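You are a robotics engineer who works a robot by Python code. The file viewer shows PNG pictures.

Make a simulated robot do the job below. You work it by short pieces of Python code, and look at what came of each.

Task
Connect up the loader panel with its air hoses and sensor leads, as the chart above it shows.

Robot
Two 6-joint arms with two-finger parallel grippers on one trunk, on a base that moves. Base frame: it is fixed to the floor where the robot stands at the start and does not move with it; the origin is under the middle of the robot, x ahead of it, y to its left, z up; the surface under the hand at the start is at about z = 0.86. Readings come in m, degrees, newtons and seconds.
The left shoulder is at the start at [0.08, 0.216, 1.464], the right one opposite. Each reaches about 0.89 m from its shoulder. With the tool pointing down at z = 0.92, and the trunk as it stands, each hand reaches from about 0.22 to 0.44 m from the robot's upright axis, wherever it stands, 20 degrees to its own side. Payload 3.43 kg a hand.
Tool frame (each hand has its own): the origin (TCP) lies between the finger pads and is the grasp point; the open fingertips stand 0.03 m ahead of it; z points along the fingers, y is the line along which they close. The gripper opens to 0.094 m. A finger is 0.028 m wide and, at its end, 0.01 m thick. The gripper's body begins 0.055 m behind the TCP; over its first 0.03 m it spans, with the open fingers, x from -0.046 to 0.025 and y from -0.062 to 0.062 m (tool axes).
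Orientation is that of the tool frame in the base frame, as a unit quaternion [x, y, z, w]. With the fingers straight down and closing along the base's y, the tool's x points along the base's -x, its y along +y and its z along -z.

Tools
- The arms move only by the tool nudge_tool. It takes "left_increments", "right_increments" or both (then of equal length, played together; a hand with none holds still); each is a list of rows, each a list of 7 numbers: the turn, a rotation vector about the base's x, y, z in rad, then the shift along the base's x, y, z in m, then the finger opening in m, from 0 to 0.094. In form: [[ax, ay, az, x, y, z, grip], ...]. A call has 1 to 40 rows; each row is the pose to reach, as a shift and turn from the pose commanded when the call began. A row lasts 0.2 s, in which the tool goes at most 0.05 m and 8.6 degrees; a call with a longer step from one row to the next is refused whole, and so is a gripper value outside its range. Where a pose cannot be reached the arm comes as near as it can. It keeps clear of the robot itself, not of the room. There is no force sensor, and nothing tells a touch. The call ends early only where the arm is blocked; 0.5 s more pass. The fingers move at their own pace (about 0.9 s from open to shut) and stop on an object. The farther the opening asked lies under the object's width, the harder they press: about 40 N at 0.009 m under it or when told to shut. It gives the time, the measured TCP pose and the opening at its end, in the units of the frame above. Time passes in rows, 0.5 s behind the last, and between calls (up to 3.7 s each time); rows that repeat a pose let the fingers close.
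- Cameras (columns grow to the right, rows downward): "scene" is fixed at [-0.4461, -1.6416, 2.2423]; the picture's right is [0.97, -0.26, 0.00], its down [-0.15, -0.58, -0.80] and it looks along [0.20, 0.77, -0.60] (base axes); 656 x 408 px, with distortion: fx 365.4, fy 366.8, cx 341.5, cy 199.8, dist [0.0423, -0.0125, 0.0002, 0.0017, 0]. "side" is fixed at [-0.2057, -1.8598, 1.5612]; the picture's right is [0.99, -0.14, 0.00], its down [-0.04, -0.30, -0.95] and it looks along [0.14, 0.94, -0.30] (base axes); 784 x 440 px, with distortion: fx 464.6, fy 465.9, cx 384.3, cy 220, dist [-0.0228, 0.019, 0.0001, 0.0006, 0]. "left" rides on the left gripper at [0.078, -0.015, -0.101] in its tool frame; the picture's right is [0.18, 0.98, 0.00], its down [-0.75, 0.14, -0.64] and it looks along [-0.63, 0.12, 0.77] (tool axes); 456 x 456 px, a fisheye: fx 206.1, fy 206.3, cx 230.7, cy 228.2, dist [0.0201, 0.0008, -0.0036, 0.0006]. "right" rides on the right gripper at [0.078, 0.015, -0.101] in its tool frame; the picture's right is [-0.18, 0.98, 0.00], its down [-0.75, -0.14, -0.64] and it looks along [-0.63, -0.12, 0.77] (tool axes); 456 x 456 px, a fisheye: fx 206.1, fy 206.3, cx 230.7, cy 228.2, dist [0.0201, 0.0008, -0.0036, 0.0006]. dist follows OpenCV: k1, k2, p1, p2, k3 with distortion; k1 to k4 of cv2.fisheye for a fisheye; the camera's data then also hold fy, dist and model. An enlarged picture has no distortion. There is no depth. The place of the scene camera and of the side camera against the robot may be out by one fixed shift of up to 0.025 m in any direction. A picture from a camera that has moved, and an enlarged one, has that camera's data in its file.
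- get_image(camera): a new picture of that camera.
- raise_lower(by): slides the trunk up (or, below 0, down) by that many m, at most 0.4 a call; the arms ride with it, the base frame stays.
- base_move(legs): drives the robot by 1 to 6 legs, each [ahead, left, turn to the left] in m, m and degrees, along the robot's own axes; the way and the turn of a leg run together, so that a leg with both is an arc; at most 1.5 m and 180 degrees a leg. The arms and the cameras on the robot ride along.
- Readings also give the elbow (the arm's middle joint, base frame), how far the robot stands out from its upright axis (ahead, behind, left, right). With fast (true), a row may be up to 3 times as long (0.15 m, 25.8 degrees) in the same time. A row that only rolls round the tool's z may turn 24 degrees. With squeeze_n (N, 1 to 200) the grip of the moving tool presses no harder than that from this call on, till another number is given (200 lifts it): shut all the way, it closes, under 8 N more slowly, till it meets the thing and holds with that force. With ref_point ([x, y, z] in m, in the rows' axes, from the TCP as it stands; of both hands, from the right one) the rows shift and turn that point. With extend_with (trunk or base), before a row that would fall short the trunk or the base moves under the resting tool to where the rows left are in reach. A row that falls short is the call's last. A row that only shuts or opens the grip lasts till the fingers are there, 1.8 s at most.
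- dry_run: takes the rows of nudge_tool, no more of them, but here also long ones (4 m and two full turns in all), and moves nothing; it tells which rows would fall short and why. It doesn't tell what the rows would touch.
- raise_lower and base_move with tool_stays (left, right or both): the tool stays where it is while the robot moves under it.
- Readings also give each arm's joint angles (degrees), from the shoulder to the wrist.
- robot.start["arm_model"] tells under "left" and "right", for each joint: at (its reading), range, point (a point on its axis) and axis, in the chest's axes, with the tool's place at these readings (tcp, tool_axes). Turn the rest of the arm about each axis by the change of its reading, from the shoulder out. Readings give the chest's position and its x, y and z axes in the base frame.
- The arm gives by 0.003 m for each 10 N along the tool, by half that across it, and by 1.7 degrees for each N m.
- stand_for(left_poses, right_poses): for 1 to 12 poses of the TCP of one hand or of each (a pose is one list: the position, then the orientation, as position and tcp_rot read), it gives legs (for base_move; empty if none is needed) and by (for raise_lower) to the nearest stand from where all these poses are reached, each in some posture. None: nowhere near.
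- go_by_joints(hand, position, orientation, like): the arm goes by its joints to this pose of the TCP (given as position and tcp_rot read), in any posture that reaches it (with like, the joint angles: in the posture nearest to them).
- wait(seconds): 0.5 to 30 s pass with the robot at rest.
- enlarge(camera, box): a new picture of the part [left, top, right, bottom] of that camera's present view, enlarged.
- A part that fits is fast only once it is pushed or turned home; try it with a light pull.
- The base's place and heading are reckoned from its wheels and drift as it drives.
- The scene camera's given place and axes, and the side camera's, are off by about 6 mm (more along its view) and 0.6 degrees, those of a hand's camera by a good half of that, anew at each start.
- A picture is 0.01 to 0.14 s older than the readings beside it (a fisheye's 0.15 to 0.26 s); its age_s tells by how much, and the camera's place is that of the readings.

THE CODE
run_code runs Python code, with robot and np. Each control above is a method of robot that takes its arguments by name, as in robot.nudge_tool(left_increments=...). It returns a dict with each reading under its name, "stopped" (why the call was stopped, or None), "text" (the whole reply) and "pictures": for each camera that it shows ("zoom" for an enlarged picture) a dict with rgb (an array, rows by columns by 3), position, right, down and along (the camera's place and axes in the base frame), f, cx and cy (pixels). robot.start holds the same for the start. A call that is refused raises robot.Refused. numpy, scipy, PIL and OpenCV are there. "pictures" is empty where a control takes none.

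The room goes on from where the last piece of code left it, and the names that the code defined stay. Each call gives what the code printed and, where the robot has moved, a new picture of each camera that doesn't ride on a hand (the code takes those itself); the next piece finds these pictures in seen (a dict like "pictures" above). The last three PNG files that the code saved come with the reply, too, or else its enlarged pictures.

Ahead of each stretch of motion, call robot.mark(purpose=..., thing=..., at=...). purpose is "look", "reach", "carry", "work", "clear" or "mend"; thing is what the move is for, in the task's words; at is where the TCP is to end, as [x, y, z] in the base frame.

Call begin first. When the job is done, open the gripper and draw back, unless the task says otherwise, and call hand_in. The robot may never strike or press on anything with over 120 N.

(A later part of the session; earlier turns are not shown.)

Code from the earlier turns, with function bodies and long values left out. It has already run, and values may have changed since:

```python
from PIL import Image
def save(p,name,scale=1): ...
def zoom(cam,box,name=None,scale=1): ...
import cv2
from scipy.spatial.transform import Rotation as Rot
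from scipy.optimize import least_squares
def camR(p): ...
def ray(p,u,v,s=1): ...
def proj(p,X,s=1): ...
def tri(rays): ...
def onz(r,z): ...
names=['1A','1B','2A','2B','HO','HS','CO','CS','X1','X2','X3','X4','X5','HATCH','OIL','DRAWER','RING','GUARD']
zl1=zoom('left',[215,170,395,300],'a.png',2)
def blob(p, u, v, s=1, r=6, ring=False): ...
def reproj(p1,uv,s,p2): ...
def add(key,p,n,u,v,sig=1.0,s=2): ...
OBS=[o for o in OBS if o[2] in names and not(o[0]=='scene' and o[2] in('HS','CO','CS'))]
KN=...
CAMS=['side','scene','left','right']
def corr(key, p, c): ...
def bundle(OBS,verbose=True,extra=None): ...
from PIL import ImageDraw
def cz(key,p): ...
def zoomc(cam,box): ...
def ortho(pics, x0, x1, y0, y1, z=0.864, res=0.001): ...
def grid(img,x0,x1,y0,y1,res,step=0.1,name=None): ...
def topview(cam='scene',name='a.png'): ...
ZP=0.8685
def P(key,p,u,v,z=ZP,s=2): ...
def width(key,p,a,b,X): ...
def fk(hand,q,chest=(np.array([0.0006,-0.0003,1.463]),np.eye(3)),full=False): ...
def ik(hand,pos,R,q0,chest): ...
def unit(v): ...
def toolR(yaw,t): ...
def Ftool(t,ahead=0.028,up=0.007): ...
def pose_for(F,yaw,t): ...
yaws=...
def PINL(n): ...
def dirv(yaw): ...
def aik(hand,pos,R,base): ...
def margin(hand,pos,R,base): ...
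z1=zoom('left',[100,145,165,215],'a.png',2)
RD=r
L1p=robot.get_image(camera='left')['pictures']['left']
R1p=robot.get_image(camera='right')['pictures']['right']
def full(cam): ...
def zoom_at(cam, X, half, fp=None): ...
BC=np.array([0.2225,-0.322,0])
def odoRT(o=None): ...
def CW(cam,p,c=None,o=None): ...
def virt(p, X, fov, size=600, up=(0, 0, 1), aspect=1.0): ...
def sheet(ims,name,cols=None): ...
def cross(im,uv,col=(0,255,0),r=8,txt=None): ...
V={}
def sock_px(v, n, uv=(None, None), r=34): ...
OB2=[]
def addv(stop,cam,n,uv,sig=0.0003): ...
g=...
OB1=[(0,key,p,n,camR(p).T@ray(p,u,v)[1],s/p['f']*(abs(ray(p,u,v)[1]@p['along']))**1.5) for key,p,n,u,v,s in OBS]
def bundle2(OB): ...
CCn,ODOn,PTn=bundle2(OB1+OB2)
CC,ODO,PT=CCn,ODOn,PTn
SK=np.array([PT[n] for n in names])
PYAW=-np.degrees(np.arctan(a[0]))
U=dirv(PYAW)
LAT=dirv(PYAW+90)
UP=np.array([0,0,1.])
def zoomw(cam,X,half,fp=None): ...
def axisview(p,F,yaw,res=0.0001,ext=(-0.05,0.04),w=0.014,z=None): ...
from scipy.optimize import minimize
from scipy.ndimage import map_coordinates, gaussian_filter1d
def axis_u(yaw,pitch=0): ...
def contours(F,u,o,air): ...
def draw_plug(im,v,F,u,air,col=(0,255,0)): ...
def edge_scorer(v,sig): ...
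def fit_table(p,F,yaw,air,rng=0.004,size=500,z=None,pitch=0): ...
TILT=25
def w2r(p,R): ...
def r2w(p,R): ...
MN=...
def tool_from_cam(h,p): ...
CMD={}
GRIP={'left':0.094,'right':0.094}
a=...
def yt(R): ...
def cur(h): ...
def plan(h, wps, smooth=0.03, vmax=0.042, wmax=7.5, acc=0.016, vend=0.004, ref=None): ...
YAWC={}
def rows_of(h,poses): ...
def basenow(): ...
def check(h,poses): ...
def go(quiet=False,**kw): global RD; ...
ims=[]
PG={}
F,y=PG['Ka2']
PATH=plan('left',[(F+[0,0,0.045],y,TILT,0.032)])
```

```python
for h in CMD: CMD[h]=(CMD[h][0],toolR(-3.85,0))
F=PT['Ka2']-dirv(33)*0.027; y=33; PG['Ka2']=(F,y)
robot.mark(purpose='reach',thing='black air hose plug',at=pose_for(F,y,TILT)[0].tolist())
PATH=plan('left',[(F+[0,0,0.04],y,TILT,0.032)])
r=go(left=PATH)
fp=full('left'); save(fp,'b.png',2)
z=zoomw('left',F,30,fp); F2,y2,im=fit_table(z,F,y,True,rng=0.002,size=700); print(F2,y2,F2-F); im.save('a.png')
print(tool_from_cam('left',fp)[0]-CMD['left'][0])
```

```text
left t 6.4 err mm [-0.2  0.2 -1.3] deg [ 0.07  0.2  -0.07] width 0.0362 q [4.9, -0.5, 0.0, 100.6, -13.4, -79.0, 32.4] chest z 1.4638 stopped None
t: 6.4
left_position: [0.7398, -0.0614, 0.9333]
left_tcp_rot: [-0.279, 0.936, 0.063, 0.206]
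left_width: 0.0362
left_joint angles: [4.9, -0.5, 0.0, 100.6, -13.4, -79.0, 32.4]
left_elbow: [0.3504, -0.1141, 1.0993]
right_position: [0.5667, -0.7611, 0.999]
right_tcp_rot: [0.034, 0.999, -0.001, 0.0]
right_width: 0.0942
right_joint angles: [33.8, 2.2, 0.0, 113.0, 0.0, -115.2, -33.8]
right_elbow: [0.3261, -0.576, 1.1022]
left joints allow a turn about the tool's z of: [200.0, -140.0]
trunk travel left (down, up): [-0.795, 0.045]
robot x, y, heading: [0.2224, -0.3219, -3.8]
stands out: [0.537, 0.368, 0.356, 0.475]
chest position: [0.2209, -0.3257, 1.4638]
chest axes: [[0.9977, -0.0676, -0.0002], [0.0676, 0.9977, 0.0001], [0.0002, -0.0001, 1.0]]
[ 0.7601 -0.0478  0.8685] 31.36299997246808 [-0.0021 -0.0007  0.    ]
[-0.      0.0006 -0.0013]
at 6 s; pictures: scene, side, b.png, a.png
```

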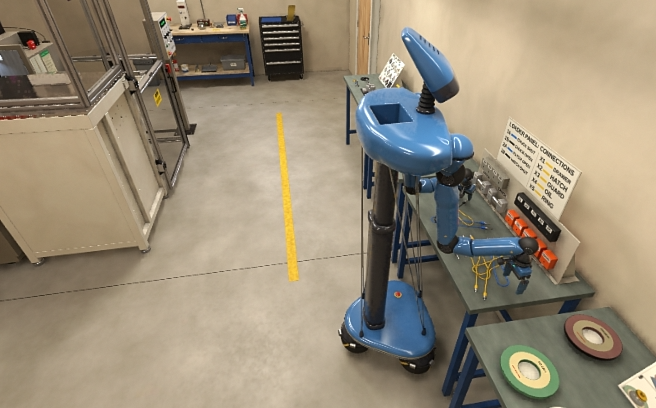

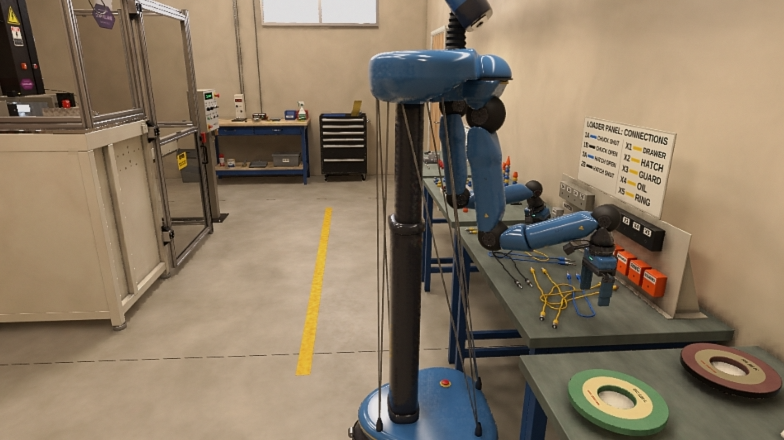

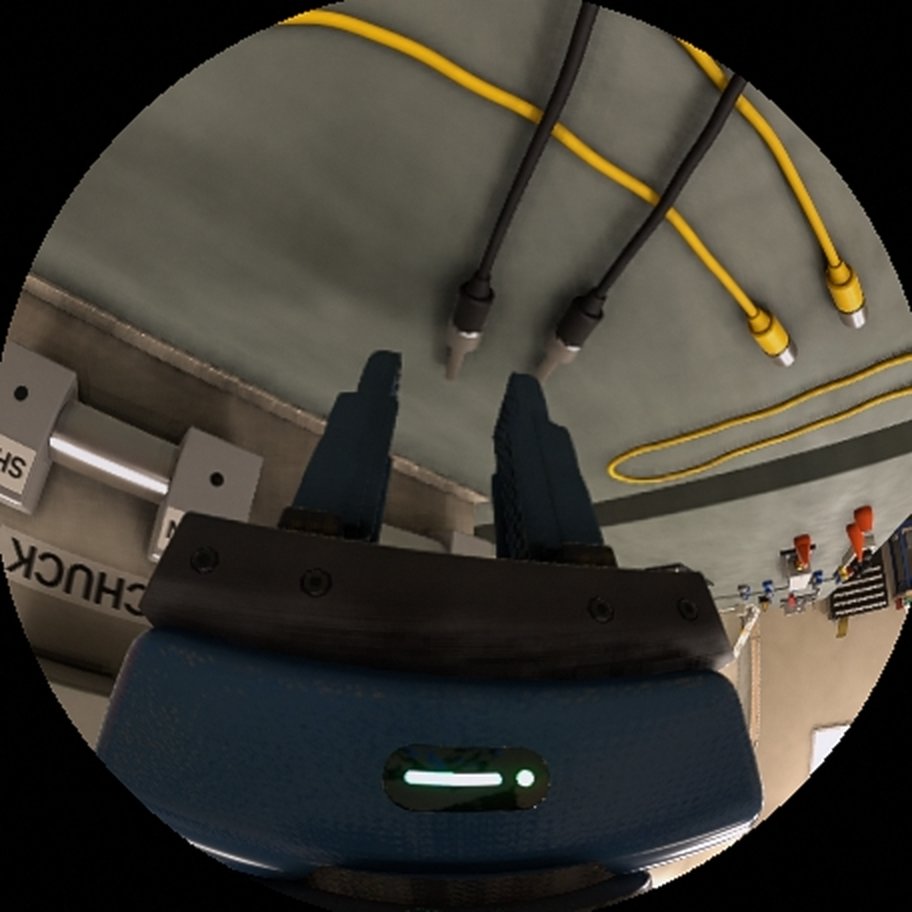

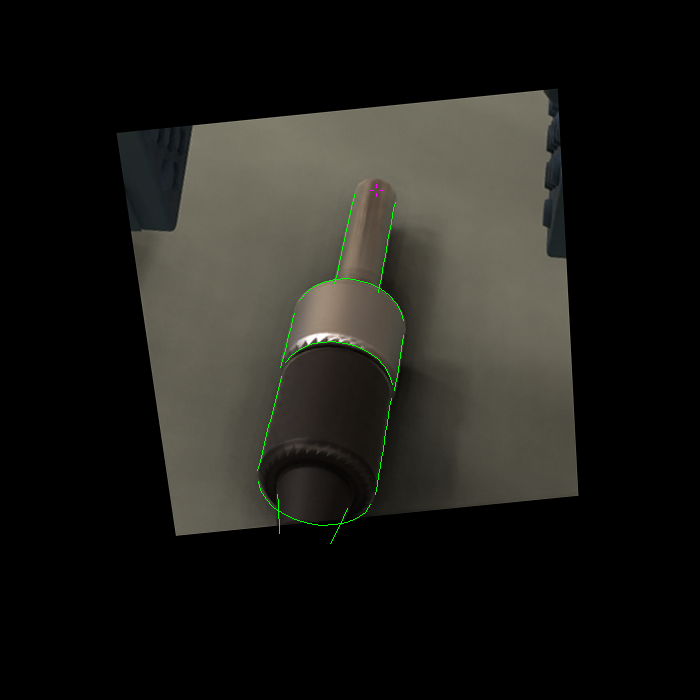

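```python
def cmdpic(h,p):
    q=dict(p); a,R=CMD[h]; q['position']=a+R@MN[h][0]; q['right'],q['down'],q['along']=(R@MN[h][1]).T; return q
_zoom0=zoom
def zoom(cam,box,name=None,scale=1):
    p=_zoom0(cam,box,name,scale); return cmdpic(cam,p) if cam in CMD else p
def full(cam):
    p=robot.get_image(camera=cam)['pictures'][cam]; return cmdpic(cam,p) if cam in CMD else p
def faceview(p,S,res=0.0001,half=0.012):
    a=np.arange(-half,half+res/2,res); G=S-a[None,:,None]*LAT-a[:,None,None]*UP; uv=proj(p,G.reshape(-1,3)).reshape(len(a),len(a),2).astype(np.float32)
    return cv2.remap(p['rgb'],uv[...,0],uv[...,1],cv2.INTER_CUBIC)
def find_hole(img,air,search=55):
    # ring template on the face view (0.1 mm/px): edge between dark hole and bright rim
    g=cv2.GaussianBlur(np.log(img.astype(np.float32).mean(2)+8),(0,0),1.5); c=(g.shape[0]-1)/2
    th=np.linspace(0,2*np.pi,48,endpoint=False); cs,sn=np.cos(th),np.sin(th)
    def sc(u,v,r):
        u=np.atleast_1d(u)[:,None]; v=np.atleast_1d(v)[:,None]
        d=map_coordinates(g,[v+(r+2.5)*sn,u+(r+2.5)*cs],order=1)-map_coordinates(g,[v+(r-2.5)*sn,u+(r-2.5)*cs],order=1)
        return np.sign(d)*np.sqrt(np.abs(d)+1e-3),d
    r0=37 if air else 32; gg=np.arange(-search,search+1,2.); uu,vv=[x.ravel()+c for x in np.meshgrid(gg,gg)]
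    k=np.argmax(sc(uu,vv,r0)[0].mean(1)); x=np.array([uu[k],vv[k],r0])
    r=minimize(lambda x:-sc(*x)[0].mean(),x,method='Nelder-Mead',options=dict(initial_simplex=np.vstack([x,x+np.eye(3)]),xatol=0.05,fatol=1e-5)); d=sc(*r.x)[1][0]
    return r.x,(d>0.04).mean(),abs(r.x[2]-r0)
def see_sockets(h,fp=None,skip=(),only=None):
    fp=fp or full(h); w=CW(h,fp); out=[]; ims=[]
    for n in names:
        if n in skip or n in FILLED or (only and n not in only): continue
        u,v=proj(w,PT[n])[0]; dist=np.linalg.norm(PT[n]-w['position']); uu=u if h=='left' else 456-u
        if np.hypot(u-228,v-228)>222 or dist>0.55: continue
        if 72<uu<366 and v>257+(uu-92)*0.115: continue
        if (PT[n]-w['position'])@U<0.25*dist: continue
        z=zoom_at(h,PT[n],max(12,0.013*206/dist),fp); img=faceview(CW(h,z),PT[n]); x,frac,dr=find_hole(img,n in names[:8])
        ok=frac>0.8 and dr<4; X=PT[n]-(x[0]-120)*1e-4*LAT-(x[1]-120)*1e-4*UP
        im=Image.fromarray(img); d=ImageDraw.Draw(im); d.ellipse([x[0]-x[2],x[1]-x[2],x[0]+x[2],x[1]+x[2]],outline=(0,255,0) if ok else (255,0,0)); d.text((3,3),n,fill=(0,255,255)); ims.append(im)
        if ok:
            cw=CW(h,z); out.append((STOP,h,z,n,camR(cw).T@unit(X-cw['position']),0.00015/dist)); print('  ',n,'seen off (left,up) mm',np.round([(X-PT[n])@LAT*1e3,(X-PT[n])[2]*1e3],2),'r',round(x[2],1))
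    return out,ims
FILLED=set(); STOP=2
fp=full('left'); ob,ims=see_sockets('left',fp); OB3=list(ob)
for n in('Ka2','Ka1','Yd1','Yd2'):
    yy=33 if n[0]=='K' else yaws[n]; F=PT[n]-dirv(yy)*(PINL(n)-0.002); F2,y2,im=fit_table(zoomw('left',F-0.008*dirv(yy),42,fp),F,yy,n[0]=='K',rng=0.002,size=400); print(n,F2,y2,(F2+dirv(y2)*(PINL(n)-0.002)-PT[n])*1000); ims.append(im); PG[n]=(F2,y2)
sheet(ims,'a.png',4)
```

```text
CO seen off (left,up) mm [-0.39  0.5 ] r 36.7
   CS seen off (left,up) mm [-0.32  0.49] r 36.8
Ka2 [ 0.7613 -0.0476  0.8685] 31.18795192806404 [-0.3901 -1.2841  0.0406]
Ka1 [ 0.7339 -0.0141  0.8685] 29.0854753632708 [-0.2488 -0.4612  0.1221]
Yd1 [0.6021 0.0417 0.8685] 99.49442802775773 [-0.3676 -1.6328 -0.129 ]
Yd2 [0.6421 0.051  0.8685] 101.96828693812223 [-0.3422 -1.6266 -0.122 ]
at 6 s; pictures: a.png
```

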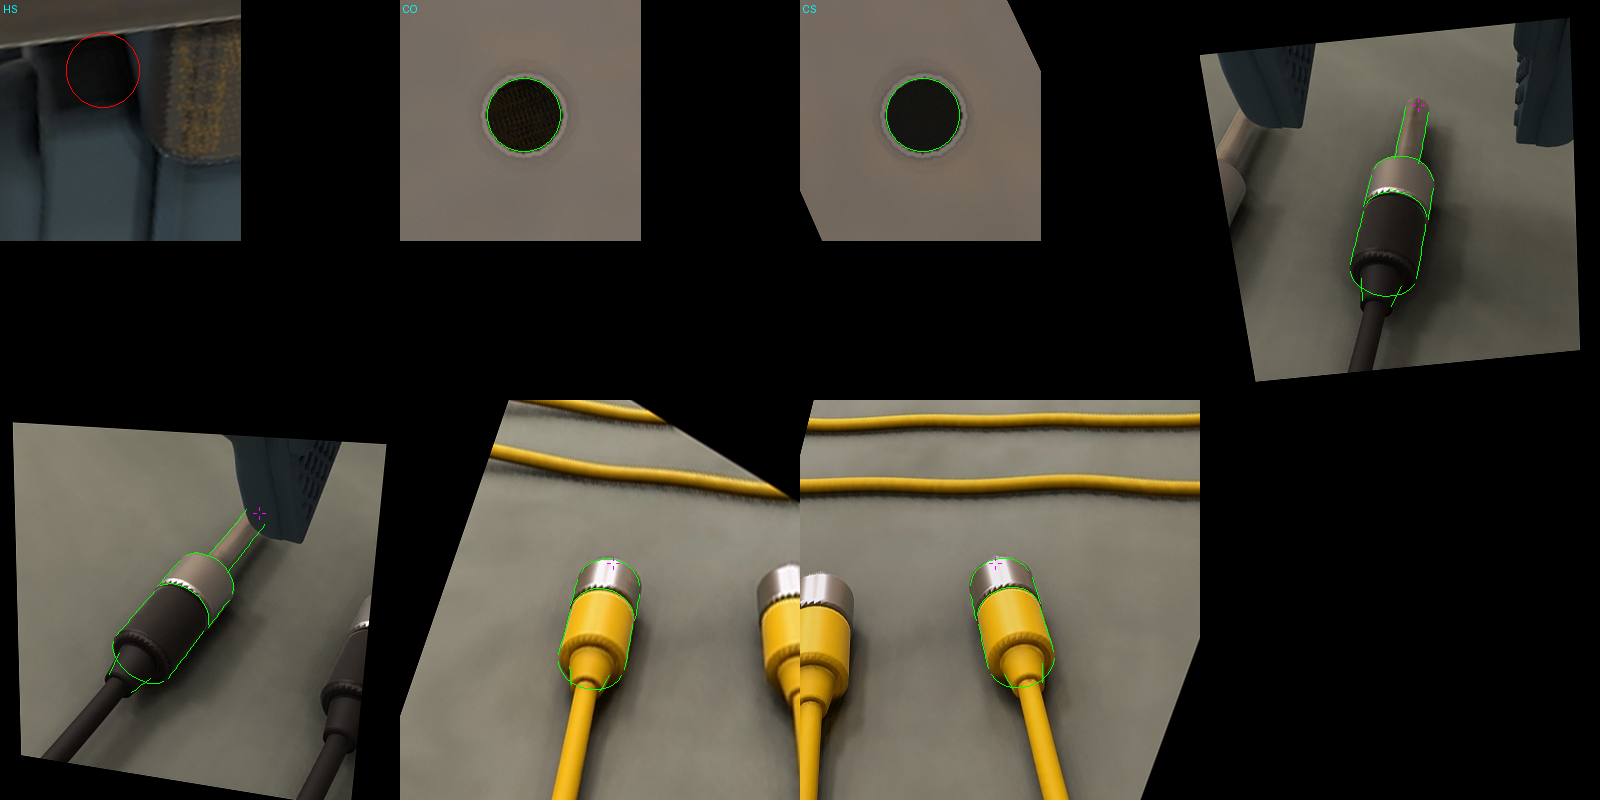

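```python
def hold(pose,g=None,n=1): return [(pose[0],pose[1],pose[2] if g is None else g,pose[3])]*n
F,y=PG['Ka2']
PATH=plan('left',[(F,y,TILT,0.032)],acc=0.008,vend=0.003); PATH+=hold(PATH[-1])+hold(PATH[-1],0.0)
r=go(left=PATH,quiet=True)
def heldview(h,air,half=40,size=700,fov=0.075,ft=None):
    p,R=r2w(*CMD[h]); F=p+R@(Ftool(TILT) if ft is None else ft); z=zoomw(h,F,half); return z,F,R
z,Fh,R=heldview('left',True,45); F2,y2,im=fit_table(z,Fh,y,True,rng=0.001,size=900); print(F2-Fh,y2); im.save('a.png')
zz=zoomc('scene',[455,170,520,215]); save(zz,'b.png',1.5)
```

```text
left t 8.4 err mm [-0.7  1.2 -2. ] deg [ 0.22  0.23 -0.05] width 0.0126 q [5.2, -1.0, 0.0, 93.9, -13.1, -71.6, 31.8] chest z 1.4638 stopped None
[-0.001   0.0005  0.    ] 40.039255500247236
at 8 s; pictures: scene, side, a.png, b.png
```

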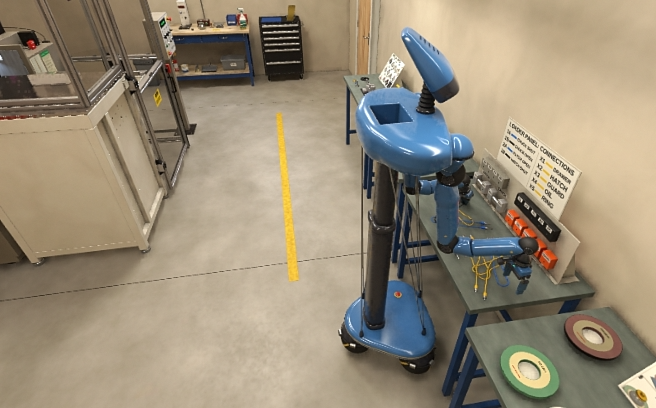

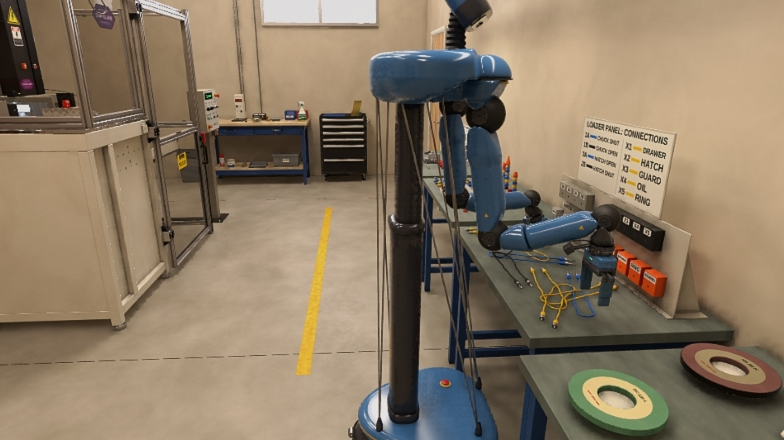

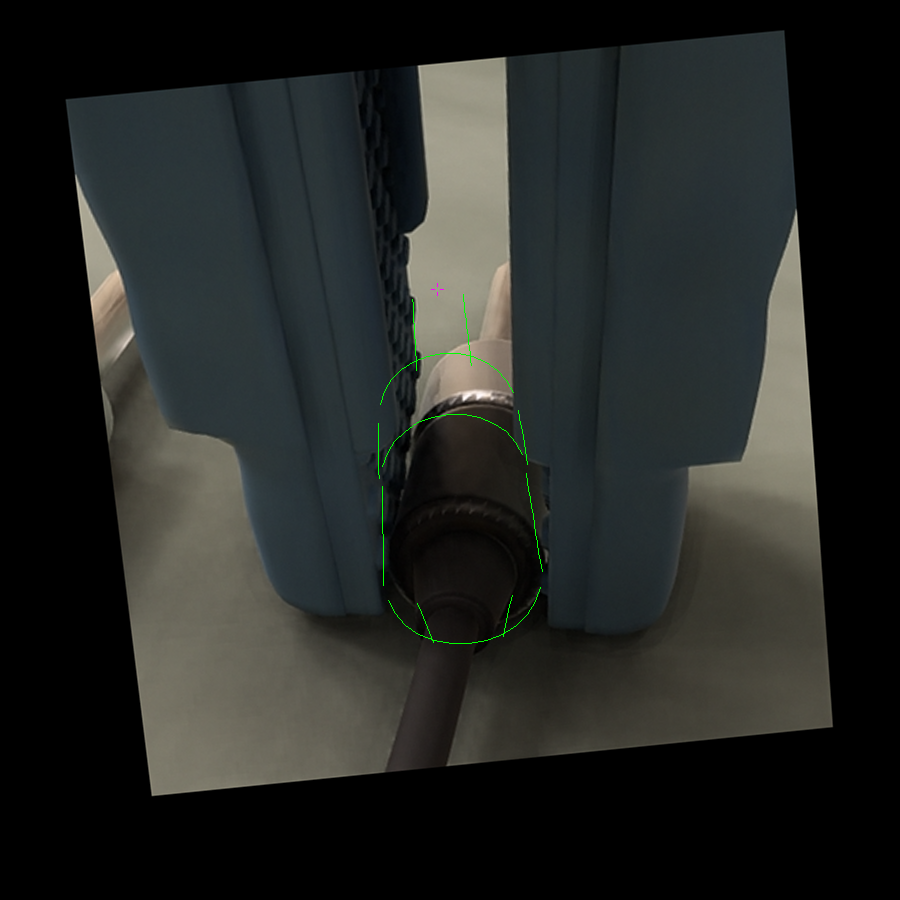

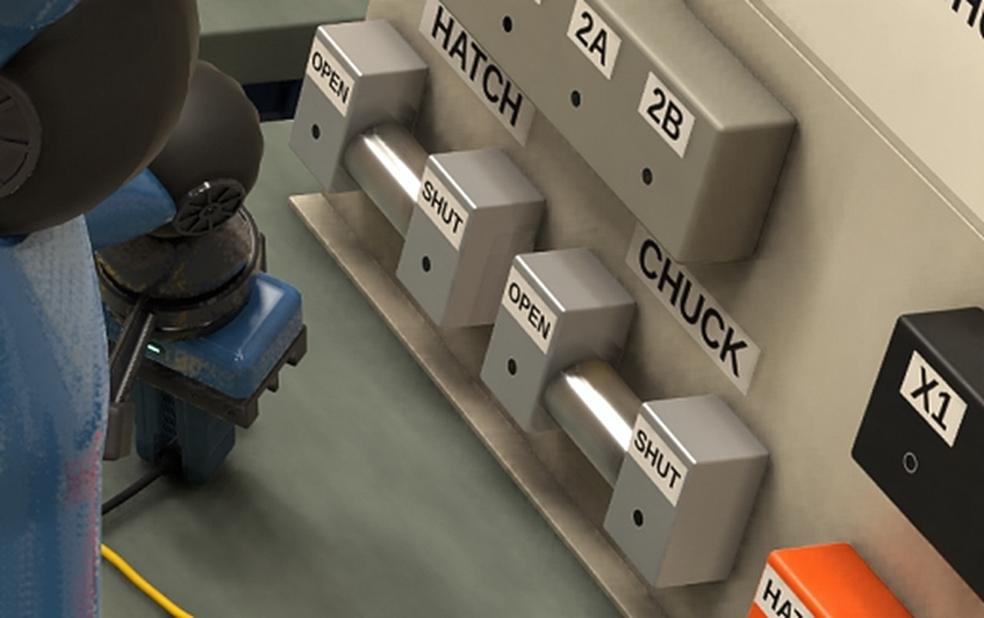

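```python
def hidden(h,X,o,gap=0.0068):
    p,R=r2w(*CMD[h]); a=(o-p)@R; B=(X-p)@R; sg=-1 if h=='left' else 1
    lo=np.array([-0.0145,min(sg*gap,sg*0.022),-0.06]); hi=np.array([0.0145,max(sg*gap,sg*0.022),0.0305]); D=B-a
    with np.errstate(divide='ignore',invalid='ignore'):
        t1=(lo-a)/D; t2=(hi-a)/D
    tn=np.minimum(t1,t2).max(1); tf=np.maximum(t1,t2).min(1); return (tn<tf)&(tn<1.0)
def edge_maps(v,sig):
    lab=cv2.cvtColor(v['rgb'],cv2.COLOR_RGB2LAB).astype(np.float32); lab[...,0]=45*np.log(lab[...,0]+15)
    g=cv2.GaussianBlur(lab,(0,0),sig); gx=cv2.Sobel(g,cv2.CV_32F,1,0)/8*sig; gy=cv2.Sobel(g,cv2.CV_32F,0,1)/8*sig
    def sc(C,m):
        uv=[proj(v,c) for c in C]; tg=np.concatenate([np.gradient(x,axis=0) for x in uv])[m]; uv=np.concatenate(uv).astype(np.float32)[m]; tg/=np.linalg.norm(tg,axis=1)[:,None]+1e-9
        a=cv2.remap(gx,uv[None,:,0],uv[None,:,1],cv2.INTER_LINEAR)[0]; b=cv2.remap(gy,uv[None,:,0],uv[None,:,1],cv2.INTER_LINEAR)[0]
        return np.mean(np.sqrt(np.linalg.norm(-tg[:,1:]*a+tg[:,:1]*b,axis=1)+0.3))
    return sc
def hcont(F,u,o,air):
    vdir=unit(F-0.012*u-o); s=unit(np.cross(u,vdir)); t=np.cross(s,u); t=t if t@vdir<0 else -t; C=[]
    def arc(a,r,sg=1,n=21,span=80):
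        k=np.radians(np.linspace(-span,span,n))[:,None]; C.append(F+a*u+r*(np.sin(k)*s+sg*np.cos(k)*t))
    def line(a0,a1,r0,r1,n):
        k=np.linspace(0,1,n)[:,None]
        for sg in(1,-1): C.append(F+(a0+(a1-a0)*k)*u+sg*s*(r0+(r1-r0)*k))
    arc(-0.0005,0.0072); arc(-0.0125,0.007); arc(-0.0295,0.0068,-1,span=70); arc(-0.030,0.0044,n=13); arc(-0.038,0.0028,n=9)
    line(-0.0115,-0.001,0.0073,0.0073,8); line(-0.029,-0.013,0.007,0.007,8); line(-0.0375,-0.031,0.0028,0.0042,5)
    if air: line(0.011,0.027,0.003,0.003,14); arc(0.028,0.0028,n=7)
    return C
HELD={}
def fit_held(h,air,z=None,size=800,free=(0,1,3,4),x0=None):
    # x: along mm, left mm, up mm, yaw deg, pitch deg; against the nominal grasp
    p,R=r2w(*CMD[h]); F0=p+R@Ftool(TILT); Rp=R@toolR(0,TILT).T
    z=z or zoomw(h,F0-0.008*Rp[:,0],36); v=virt(z,F0-0.008*Rp[:,0],0.05,size); o=v['position']
    def pose(x):
        u=Rp@axis_u(x[3],x[4]); return F0+Rp@(np.array(x[:3])*0.001)-0.02*Rp[:,0]+0.02*u,u
    x=np.zeros(5) if x0 is None else np.array(x0,float); free=list(free); scl=np.array([1,0.4,0.5,1.5,2.5])
    m=~hidden(h,np.concatenate(hcont(*pose(x),o,air)),o,0.006); s1=edge_maps(v,5); s2=edge_maps(v,2)
    def mk(y,x): x=x.copy(); x[free]=y*scl[free]; return x
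    cand=sorted([(-s1(hcont(*pose(x+[a,0,0,0,b]),o,air),m),a,b) for a in np.arange(-4,4.1,1) for b in(-6,-3,0,3,6)])[:3]; best=None
    for c in cand:
        y=((x+[c[1],0,0,0,c[2]])/scl)[free]
        for s,st in((s1,0.7),(s2,0.3)): r=minimize(lambda y:-s(hcont(*pose(mk(y,x)),o,air),m)+0.002*np.sum(y[1:]**2),y,method='Nelder-Mead',options=dict(initial_simplex=np.vstack([y,y+np.eye(len(y))*st]),xatol=0.02,fatol=1e-4)); y=r.x
        if best is None or r.fun<best[0]: best=(r.fun,mk(y,x))
    x=best[1]; F,u=pose(x); HELD[h]=(R.T@(F-p),R.T@u,air,x)
    rgb=v['rgb'].astype(np.float32); rgb=(255*(rgb/255)**0.7).astype(np.uint8); im=Image.fromarray(rgb); d=ImageDraw.Draw(im)
    for q,k in zip(proj(v,np.concatenate(hcont(F,u,o,air))),m): d.ellipse([q[0]-1,q[1]-1,q[0]+1,q[1]+1],fill=(0,255,0) if k else (255,0,0))
    print('held',h,'along,left,up mm, yaw,pitch deg',np.round(x,2),'score',round(-best[0],3)); return im
im=fit_held('left',True); im.save('a.png')
STOP=3; ob,ims=see_sockets('left'); OB3+=ob
if ims: sheet(ims,'b.png')
```

```text
held left along,left,up mm, yaw,pitch deg [ 2.88 -2.12  0.   -5.63  1.13] score 1.576
at 8 s; pictures: a.png
```

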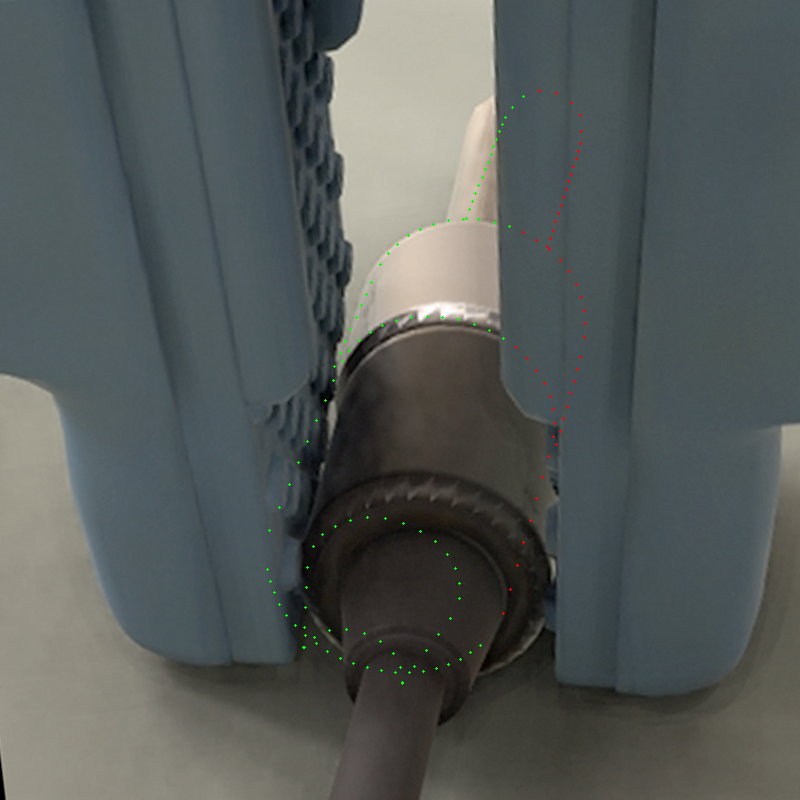

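```python
LOFF={'left':-1.5,'right':0.0}
def hidden(h,X,o):
    p,R=r2w(*CMD[h]); p=p+R[:,1]*LOFF[h]*1e-3; a=(o-p)@R; B=(X-p)@R; sg=-1 if h=='left' else 1; out=np.zeros(len(X),bool)
    for gap,zt in((0.0066,0.0305),(0.0036,0.016)):
        lo=np.array([-0.0145,min(sg*gap,sg*0.022),-0.06]); hi=np.array([0.0145,max(sg*gap,sg*0.022),zt]); D=B-a
        with np.errstate(divide='ignore',invalid='ignore'): t1=(lo-a)/D; t2=(hi-a)/D
        tn=np.minimum(t1,t2).max(1); tf=np.maximum(t1,t2).min(1); out|=(tn<tf)&(tn<1.0)
    return out
def hcont(F,u,o,air):
    vdir=unit(F-0.012*u-o); s=unit(np.cross(u,vdir)); t=np.cross(s,u); t=t if t@vdir<0 else -t; C=[]
    def arc(a,r,sg=1,n=21,span=80):
        k=np.radians(np.linspace(-span,span,n))[:,None]; C.append(F+a*u+r*(np.sin(k)*s+sg*np.cos(k)*t))
    def line(a0,a1,r0,r1,n):
        k=np.linspace(0,1,n)[:,None]
        for sg in(1,-1): C.append(F+(a0+(a1-a0)*k)*u+sg*s*(r0+(r1-r0)*k))
    arc(-0.0007,0.0073); arc(-0.0127,0.0069); arc(-0.0292,0.0069,-1,span=85); arc(-0.030,0.0044,n=13); arc(-0.038,0.0028,n=9)
    line(-0.0115,-0.001,0.0073,0.0073,8); line(-0.029,-0.013,0.007,0.007,8); line(-0.0375,-0.031,0.0028,0.0042,7)
    if air: line(0.011,0.027,0.003,0.003,18); arc(0.028,0.0028,n=7)
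    return C
def fit_held(h,air,z=None,size=800,free=(0,1,3,4),x0=None):
    p,R=r2w(*CMD[h]); F0=p+R@Ftool(TILT); Rp=R@toolR(0,TILT).T
    z=z or zoomw(h,F0-0.008*Rp[:,0],36); v=virt(z,F0-0.008*Rp[:,0],0.05,size); o=v['position']
    def pose(x):
        u=Rp@axis_u(x[3],x[4]); return F0+Rp@(np.array(x[:3])*0.001)-0.02*Rp[:,0]+0.02*u,u
    x=np.array([0,LOFF[h],0,0,0.]) if x0 is None else np.array(x0,float); free=list(free); scl=np.array([1,0.3,0.5,0.7,2.5]); xp=x.copy(); pw=np.array([0,0.004,0.004,0.004,0.002])
    m=~hidden(h,np.concatenate(hcont(*pose(x),o,air)),o); s1=edge_maps(v,5); s2=edge_maps(v,2)
    def mk(y,x): x=x.copy(); x[free]=y*scl[free]; return x
    cand=sorted([(-s1(hcont(*pose(x+[a,c,0,0,b]),o,air),m),a,b,c) for a in np.arange(-5,5.1,1) for b in(-6,-3,0,3,6) for c in(-0.6,0,0.6)])[:5]; best=None
    for c in cand:
        y=((x+[c[1],c[3],0,0,c[2]])/scl)[free]
        for s,st in((s1,0.7),(s2,0.3)): r=minimize(lambda y:-s(hcont(*pose(mk(y,x)),o,air),m)+np.sum(pw*((mk(y,x)-xp)/scl)**2),y,method='Nelder-Mead',options=dict(initial_simplex=np.vstack([y,y+np.eye(len(y))*st]),xatol=0.02,fatol=1e-4)); y=r.x
        if best is None or r.fun<best[0]: best=(r.fun,mk(y,x))
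    x=best[1]; F,u=pose(x); HELD[h]=(R.T@(F-p),R.T@u,air,x)
    rgb=v['rgb'].astype(np.float32); rgb=(255*(rgb/255)**0.7).astype(np.uint8); im=Image.fromarray(rgb); d=ImageDraw.Draw(im)
    for q,k in zip(proj(v,np.concatenate(hcont(F,u,o,air))),m): d.ellipse([q[0]-1,q[1]-1,q[0]+1,q[1]+1],fill=(0,255,0) if k else (255,0,0))
    for sg in(1,-1): cross(im,proj(v,p+R@np.array([0.014,sg*0.0073,0.03]))[0],(255,255,0))
    print('held',h,'along,left,up mm, yaw,pitch deg',np.round(x,2),'score',round(-best[0],3)); return im
im=fit_held('left',True); im2=fit_held('left',True,free=(0,1,2,3,4)); sheet([im,im2],'a.png')
```

```text
held left along,left,up mm, yaw,pitch deg [ 3.62 -2.6   0.    0.01 -3.19] score 1.835
held left along,left,up mm, yaw,pitch deg [ 4.82 -2.52 -0.57  0.34 -3.74] score 1.773
at 8 s; pictures: a.png
```

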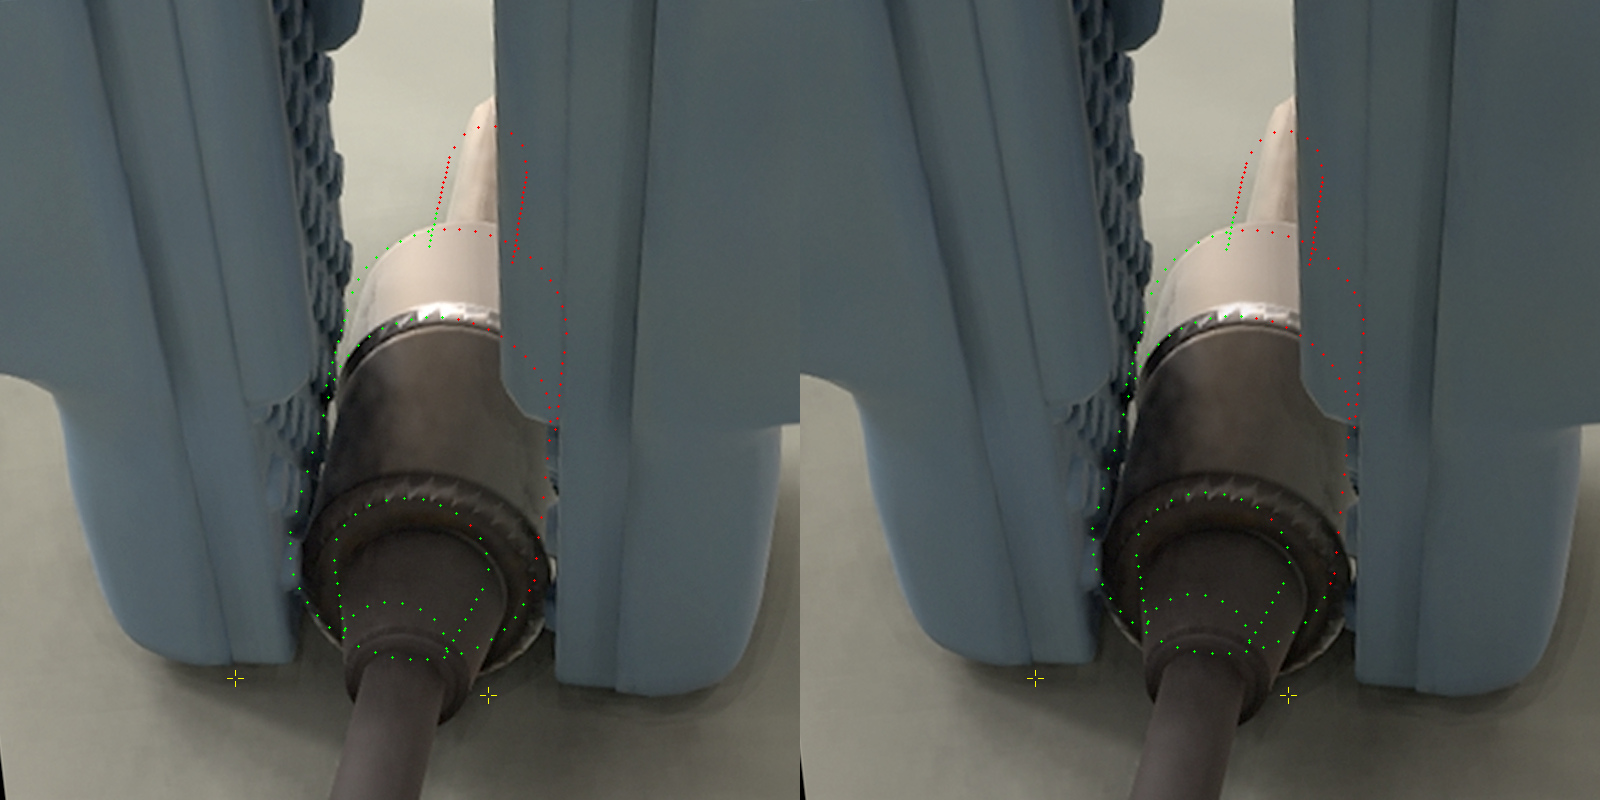

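```python
zfr1=zoom('right',[140,185,180,225]); zfr2=zoom('right',[275,160,315,200])
p,R=r2w(*CMD['left']); zfl=zoom_at('left',p+R@np.array([0.014,-0.003,0.03]),22)
ims=[Image.fromarray((255*(z['rgb']/255.)**0.7).astype(np.uint8)).resize((684,684),Image.LANCZOS) for z in(zfr1,zfr2,zfl,z1)]
sheet(ims,'a.png',2)
```

```text
at 8 s; pictures: a.png
```

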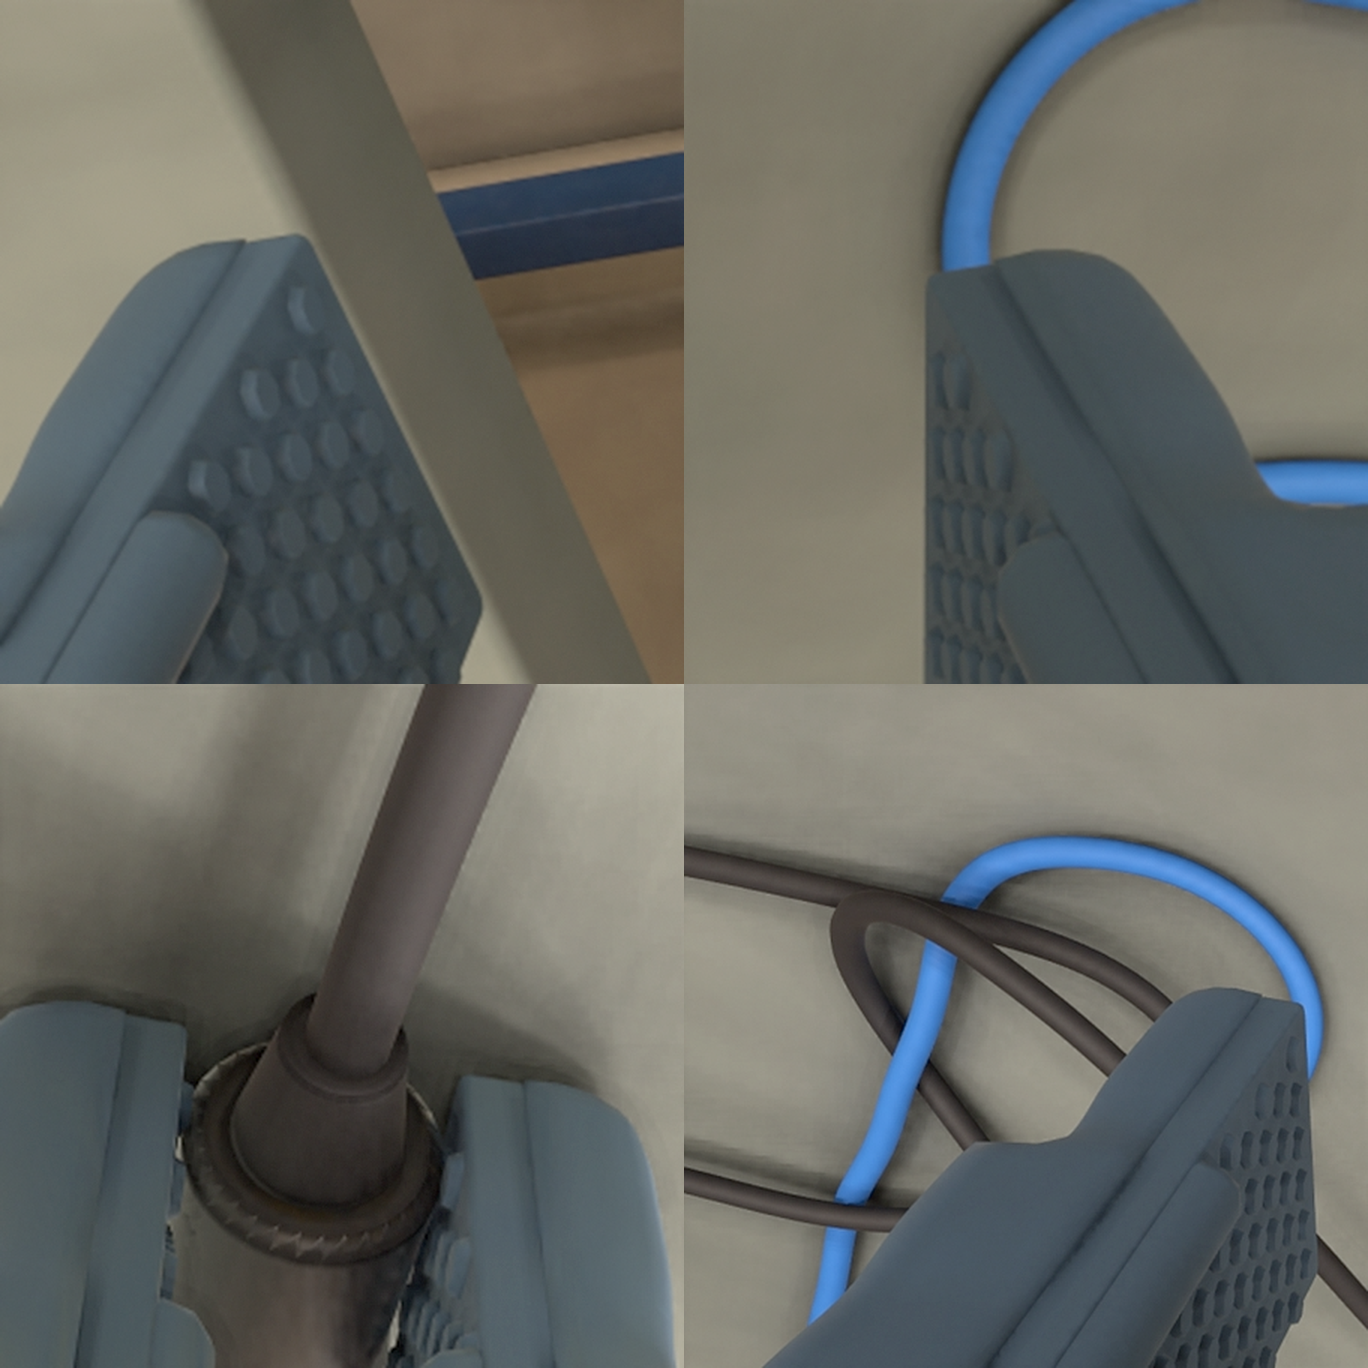

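```python
def cdir(p,u,v,s): return camR(p).T@ray(p,u,v,s)[1]
FO=[('right',1,-1,0.0942,cdir(zfr1,303,234,1.5)),('right',-1,-1,0.0942,cdir(zfr1,483,605,1.5)),('right',1,1,0.0942,cdir(zfr2,244,273,1.5)),
    ('left',1,-1,0.0126,cdir(zfl,187,341,1.5)),('left',1,1,0.0126,cdir(zfl,461,392,1.5)),('left',1,-1,0.0942,cdir(z1,619,319,1.5)),('left',-1,-1,0.0942,cdir(z1,633,591,1.5)),
    ('left',1,1,0.0942,cdir(zl1,323,279,2)),('left',-1,1,0.0942,cdir(zl1,269,400,2))]
OD={'left':np.r_[ODO,0],'right':np.r_[ODO,0]}
def odoRT(h,o=None):
    o=OD[h] if o is None else o; R=Rot.from_euler('z',o[2]).as_matrix(); return R,BC-R@BC+np.array([o[0],o[1],o[3]])
def CW(cam,p,c=None,o=None):
    q=corr(cam,p,CC[cam] if c is None else c)
    if cam in('left','right'):
        R,t=odoRT(cam,o); q['position']=R@q['position']+t
        for k in('right','down','along'): q[k]=R@q[k]
    return q
def w2r(h,p,R): Ro,t=odoRT(h); return Ro.T@(p-t),Ro.T@R
def TW(h): Ro,t=odoRT(h); p,R=CMD[h]; return Ro@p+t,Ro@R
# stop-1 pictures of the right hand, re-posed with its commanded pose (it has not moved since)
OB2=[(s,k,cmdpic('right',p) if k=='right' else p,n,d,sg) for s,k,p,n,d,sg in OB2]
def bundle3(OB,verbose=True):
    pn=sorted({o[3] for o in OB}); idx={n:i for i,n in enumerate(pn)}; X0=np.array([PT[n] for n in pn])
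    st=sorted({(o[0],o[1]) for o in OB if o[1] in('left','right')}); si={s:i for i,s in enumerate(st)}
    tips=[n for n in pn if n not in names and n not in KN and n[0] in 'YKB']
    G={}
    for o in OB: G.setdefault((o[0],o[1]),[]).append(o)
    G={k:(v[0][2],np.array([idx[o[3]] for o in v]),np.array([o[4] for o in v]),np.array([o[5] for o in v])[:,None],v) for k,v in G.items()}
    ns=np.array([[0.002]*3+[0.0008]*3 if (s==0 or (s,k)==(1,'left')) else [0.0008]*3+[0.0003]*3 for s,k in st]); n0=36; n1=n0+6*len(st)
    sidx=np.array([idx[n] for n in names]); gs=[(np.array([idx[n] for n in grp]),s) for grp,s in ((names[:4]+names[8:13],0.0001),(names[4:8]+names[13:],0.0001),(tips,0.0005))]
    def f(x):
        C=x[:24].reshape(4,6); od={'left':x[24:28],'right':x[28:32]}; fg=x[32:36]; N=x[n0:n1].reshape(-1,6); X=x[n1:].reshape(-1,3); r=[]
        for (s,k),(p,ii,D,SG,_) in G.items():
            c=C[CAMS.index(k)]+(N[si[s,k]] if (s,k) in si else 0); q=CW(k,p,c,od.get(k) if s>0 else np.zeros(4)); E=(X[ii]-q['position'])@camR(q)
            r.append(((E/np.linalg.norm(E,axis=1)[:,None]-D)/SG).ravel())
        for h,sx,sy,w,d in FO:
            c=C[CAMS.index(h)]; R=MN[h][1]@Rot.from_rotvec(c[:3]).as_matrix(); o=MN[h][0]+MN[h][1]@c[3:]
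            e=R.T@(np.array([sx*(0.0135+fg[0]),sy*(w/2+0.0005+fg[1]+(fg[3] if w<0.05 else 0)),0.0297+fg[2]])-o); r.append((unit(e)-d)/(0.0012 if sx>0 else 0.004))
        r.append(fg/0.0006)
        for i in (0,1): r+=[C[i,:3]/0.008,C[i,3:]/0.018]
        for i in (2,3): r+=[C[i,:3]/0.005,C[i,3:]/0.004]
        r+=[(N/ns).ravel(),od['left']/[0.02,0.02,0.02,0.001],(od['left']-od['right'])/[0.0012,0.0012,0.001,0.0012]]
        for n in KN: r.append((X[idx[n]]-KN[n])/0.001)
        for ii,s in gs: z=X[ii,2]; r.append((z-z.mean())/s)
        S=X[sidx]; a=np.polyfit(S[:,1],S[:,0],1); r.append((S[:,0]-np.polyval(a,S[:,1]))/0.0001)
        return np.concatenate(r)
    sol=least_squares(f,np.r_[np.concatenate([CC[k] for k in CAMS]),OD['left'],OD['right'],np.zeros(4+6*len(st)),X0.ravel()],loss='soft_l1',f_scale=2.0,x_scale=0.001,max_nfev=25)
    x=sol.x; C=x[:24].reshape(4,6); oo=[o for g in G.values() for o in g[4]]; res=sol.fun[:3*len(oo)].reshape(-1,3); print('rms',np.sqrt((res**2).sum(1).mean()/2),'finger',np.round(np.linalg.norm(sol.fun[3*len(oo):3*len(oo)+3*len(FO)].reshape(-1,3),axis=1),1),x[32:36])
    for o,r in zip(oo,res):
        if np.linalg.norm(r)>2.5: print('  big',o[0],o[1],o[3],r)
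    for k,c in zip(CAMS,C): print(k,np.degrees(c[:3]),c[3:])
    print('odo',x[24:28],x[28:32]); N=x[n0:n1].reshape(-1,6)
    if verbose:
        for s,n in zip(st,N): print(s,np.round(np.degrees(n[:3]),2),np.round(n[3:]*1000,2))
    X=x[n1:].reshape(-1,3)
    return dict(zip(CAMS,C)),{'left':x[24:28],'right':x[28:32]},{n:X[idx[n]] for n in pn}
def adopt(res):
    global CC,OD,PT,PYAW,U,LAT,ZP
    print('socket shift mm',np.round(np.mean([res[2][n]-PT[n] for n in names],0)*1000,2))
    CC,OD,PT=res; SK=np.array([PT[n] for n in names]); a=np.polyfit(SK[:,1],SK[:,0],1); PYAW=-np.degrees(np.arctan(a[0])); U=dirv(PYAW); LAT=dirv(PYAW+90)
    ZP=np.mean([PT[n][2] for n in PT if n[0] in 'YKB']); print('PYAW',PYAW,'ZP',ZP,'rows',PT['CO'][2],PT['1A'][2])
adopt(bundle3(OB1+OB2+OB3))
```

```text
rms 0.3439850237724852 finger [0.4 0.3 0.4 0.6 0.7 0.3 0.3 0.4 0.5] [0.0002 0.0001 0.     0.0005]
side [-0.1855  0.0417 -0.16  ] [ 0.0033 -0.0178 -0.0057]
scene [-0.0848 -0.5624 -0.4776] [ 0.0025 -0.0136 -0.0035]
left [-0.13    0.1083 -0.043 ] [ 0.004  -0.0028  0.0069]
right [ 0.2599  0.0497 -0.2037] [ 0.0047 -0.003   0.0041]
odo [-0.0023  0.0022 -0.0053 -0.0001] [-0.0019  0.0018 -0.0053  0.    ]
(0, 'left') [ 0.01 -0.04  0.  ] [-0.29  0.8  -0.27]
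(0, 'right') [ 0.04  0.   -0.07] [-0.1  -0.73  0.83]
(1, 'left') [-0.06  0.04 -0.01] [ 0.27 -0.25 -0.5 ]
(1, 'right') [ 0. -0.  0.] [-0.02  0.02  0.01]
(2, 'left') [0. 0. 0.] [-0.04 -0.03  0.05]
socket shift mm [ 0.83  4.05 -2.07]
PYAW -4.152194652996358 ZP 0.866598874949882 rows 0.9298473187938016 1.06468866829208
at 8 s; pictures: none, as the robot has not moved
```

```python
def plan(h,wps,smooth=0.03,vmax=0.042,wmax=7.5,acc=0.016,vend=0.004,ref=None,start=None):
    ft=Ftool(TILT) if ref is None else ref
    if start is None: p0,R0=TW(h); g0=GRIP[h]; yc=YAWC.get(h)
    else: p0,R0,g0,yc=start
    y0,t0=yt(R0); Rres=toolR(y0,t0).T@R0
    K=np.array([np.r_[p0+R0@ft,y0,t0,g0]]+[np.r_[w[0],w[1],w[2],w[3]] for w in wps])
    if yc is not None: K[0,3]+=360*round((yc-y0)/360)
    sc=np.array([1,1,1,vmax/wmax,vmax/wmax,0]); d=np.r_[0,np.cumsum(np.maximum(np.linalg.norm(np.diff(K,axis=0)*sc,axis=1),1e-5))]
    n=max(40,int(d[-1]/0.001)); s=np.linspace(0,d[-1],n); Q=np.array([np.interp(s,d,K[:,i]) for i in range(6)]).T
    if smooth and len(K)>2:
        m=min(n-1,int(3*smooth/(d[-1]/n))); E=np.vstack([2*Q[0]-Q[m:0:-1],Q,2*Q[-1]-Q[-2:-m-2:-1]]); Q=gaussian_filter1d(E,min(m/3,smooth/(d[-1]/n)),axis=0,truncate=3)[m:m+n]; Q[0]=K[0]; Q[-1]=K[-1]
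    Rs=[toolR(q[3],q[4]) for q in Q]; T=np.array([q[:3]-R@ft for q,R in zip(Q,Rs)])
    ds=np.maximum(np.maximum(np.linalg.norm(np.diff(T,axis=0),axis=1),np.linalg.norm(np.diff(Q[:,:3],axis=0),axis=1)),np.linalg.norm(np.diff(Q[:,3:5],axis=0),axis=1)*vmax/wmax)+1e-9; S=np.r_[0,np.cumsum(ds)]
    Sm=(S[1:]+S[:-1])/2; vel=np.minimum(vmax,np.minimum(np.sqrt(vend**2+2*acc*Sm),np.sqrt(vend**2+2*acc*0.6*(S[-1]-Sm)))); tt=np.r_[0,np.cumsum(ds/vel)]
    N=max(1,int(np.ceil(tt[-1]))); out=[]
    for k in range(1,N+1):
        q=np.array([np.interp(tt[-1]*k/N,tt,Q[:,i]) for i in range(6)]); R=toolR(q[3],q[4])@Rot.from_rotvec(Rot.from_matrix(Rres).as_rotvec()*(1-k/N)).as_matrix(); out.append((q[:3]-R@ft,R,float(np.clip(q[5],0,0.094)),q[3]))
    return out
def rows_of(h,poses):
    p0,R0=CMD[h]; rows=[]
    for x in poses:
        p,R=w2r(h,x[0],x[1]); rows.append([float(v) for v in np.r_[Rot.from_matrix(R@R0.T).as_rotvec(),p-p0,x[2]]])
    return rows
def check(h,poses,dry=True):
    ms=[margin(h,*w2r(h,x[0],x[1]),basenow()) for x in poses]; k=int(np.argmin([m[0] for m in ms]))
    print(h,len(poses),'rows; least joint margin',round(ms[k][0],1),'at row',k,None if ms[k][1] is None else np.round(ms[k][1]))
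    if dry:
        r=robot.dry_run(**{h+'_increments':rows_of(h,poses)[:40]}); print(r['text']); return 'every row is in reach' in r['text']
def go(quiet=True,**kw):
    global RD,STOP
    opts={k:kw.pop(k) for k in list(kw) if k not in('left','right')}
    n=max(len(v) for v in kw.values()); kw={h:list(v)+[v[-1]]*(n-len(v)) for h,v in kw.items()}
    assert n<=40
    r=robot.nudge_tool(**{h+'_increments':rows_of(h,v) for h,v in kw.items()},**opts); RD=r; STOP+=1
    for h,v in kw.items():
        CMD[h]=w2r(h,v[-1][0],v[-1][1]); GRIP[h]=v[-1][2]; YAWC[h]=v[-1][3]
        R=Rot.from_quat(r[h+'_tcp_rot']).as_matrix(); e=np.array(r[h+'_position'])-CMD[h][0]
        print(h,'t',r['t'],'err mm',np.round(e*1000,1),'deg',np.round(np.degrees(Rot.from_matrix(R@CMD[h][1].T).as_rotvec()),2),'width',r[h+'_width'],'q',r[h+'_joint angles'],'chest z',r['chest position'][2],'stopped',r['stopped'])
    if r['stopped'] or not quiet: print(r['text'])
    assert not r['stopped']
    return r
LOFF={'left':0.0,'right':0.0}
def hidden(h,X,o):
    p,R=TW(h); a=(o-p)@R; B=(X-p)@R; sg=-1 if h=='left' else 1; out=np.zeros(len(X),bool)
    for gap,zt in((0.0068,0.0305),(0.0042,0.016)):
        lo=np.array([-0.0145,min(sg*gap,sg*0.022),-0.06]); hi=np.array([0.0145,max(sg*gap,sg*0.022),zt]); D=B-a
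        with np.errstate(divide='ignore',invalid='ignore'): t1=(lo-a)/D; t2=(hi-a)/D
        tn=np.minimum(t1,t2).max(1); tf=np.maximum(t1,t2).min(1); out|=(tn<tf)&(tn<1.0)
    return out
def fit_held(h,air,z=None,size=700,free=(0,1,3,4),x0=None,up=0.0):
    p,R=TW(h); F0=p+R@Ftool(TILT); Rp=R@toolR(0,TILT).T
    z=z or zoomw(h,F0-0.008*Rp[:,0],36); v=virt(z,F0-0.008*Rp[:,0],0.044,size); o=v['position']
    def pose(x):
        u=Rp@axis_u(x[3],x[4]); return F0+Rp@(np.array(x[:3])*0.001)-0.02*Rp[:,0]+0.02*u,u
    x=np.array([0,LOFF[h],up,0,0.]) if x0 is None else np.array(x0,float); free=list(free); scl=np.array([1,0.3,0.5,0.7,2.5]); xp=x.copy(); pw=np.array([0,0.004,0.004,0.004,0.002])
    m=~hidden(h,np.concatenate(hcont(*pose(x),o,air)),o); s1=edge_maps(v,5); s2=edge_maps(v,2)
    def mk(y,x): x=x.copy(); x[free]=y*scl[free]; return x
    cand=sorted([(-s1(hcont(*pose(x+[a,c,0,0,b]),o,air),m),a,b,c) for a in np.arange(-5,5.1,1) for b in(-6,-3,0,3,6) for c in(-0.5,0,0.5)])[:5]; best=None
    for c in cand:
        y=((x+[c[1],c[3],0,0,c[2]])/scl)[free]
        for s,st in((s1,0.7),(s2,0.3)): r=minimize(lambda y:-s(hcont(*pose(mk(y,x)),o,air),m)+np.sum(pw*((mk(y,x)-xp)/scl)**2),y,method='Nelder-Mead',options=dict(initial_simplex=np.vstack([y,y+np.eye(len(y))*st]),xatol=0.02,fatol=1e-4)); y=r.x
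        if best is None or r.fun<best[0]: best=(r.fun,mk(y,x))
    x=best[1]; F,u=pose(x); HELD[h]=(R.T@(F-p),R.T@u,air,x)
    rgb=v['rgb'].astype(np.float32); rgb=(255*(rgb/255)**0.7).astype(np.uint8); im=Image.fromarray(rgb); d=ImageDraw.Draw(im)
    for q,k in zip(proj(v,np.concatenate(hcont(F,u,o,air))),m): d.ellipse([q[0]-1,q[1]-1,q[0]+1,q[1]+1],fill=(0,255,0) if k else (255,0,0))
    for sg in(1,-1): cross(im,proj(v,p+R@np.array([0.0137,sg*0.0074,0.0297]))[0],(255,255,0))
    print('held',h,'along,left,up mm, yaw,pitch deg',np.round(x,2),'score',round(-best[0],3)); return im
p,R=TW('left'); UP0=(ZP-(p+R@Ftool(TILT))[2])*1000; print('up',UP0)
im2=fit_held('left',True,free=(0,1,2,3,4),up=UP0); im=fit_held('left',True,up=UP0);  sheet([im,im2],'a.png')
```

```text
up -1.8248797485740376
held left along,left,up mm, yaw,pitch deg [ 3.37 -0.05 -1.47 -0.45  0.32] score 1.996
held left along,left,up mm, yaw,pitch deg [ 3.9   0.03 -1.82 -0.49  0.55] score 2.022
at 8 s; pictures: a.png
```

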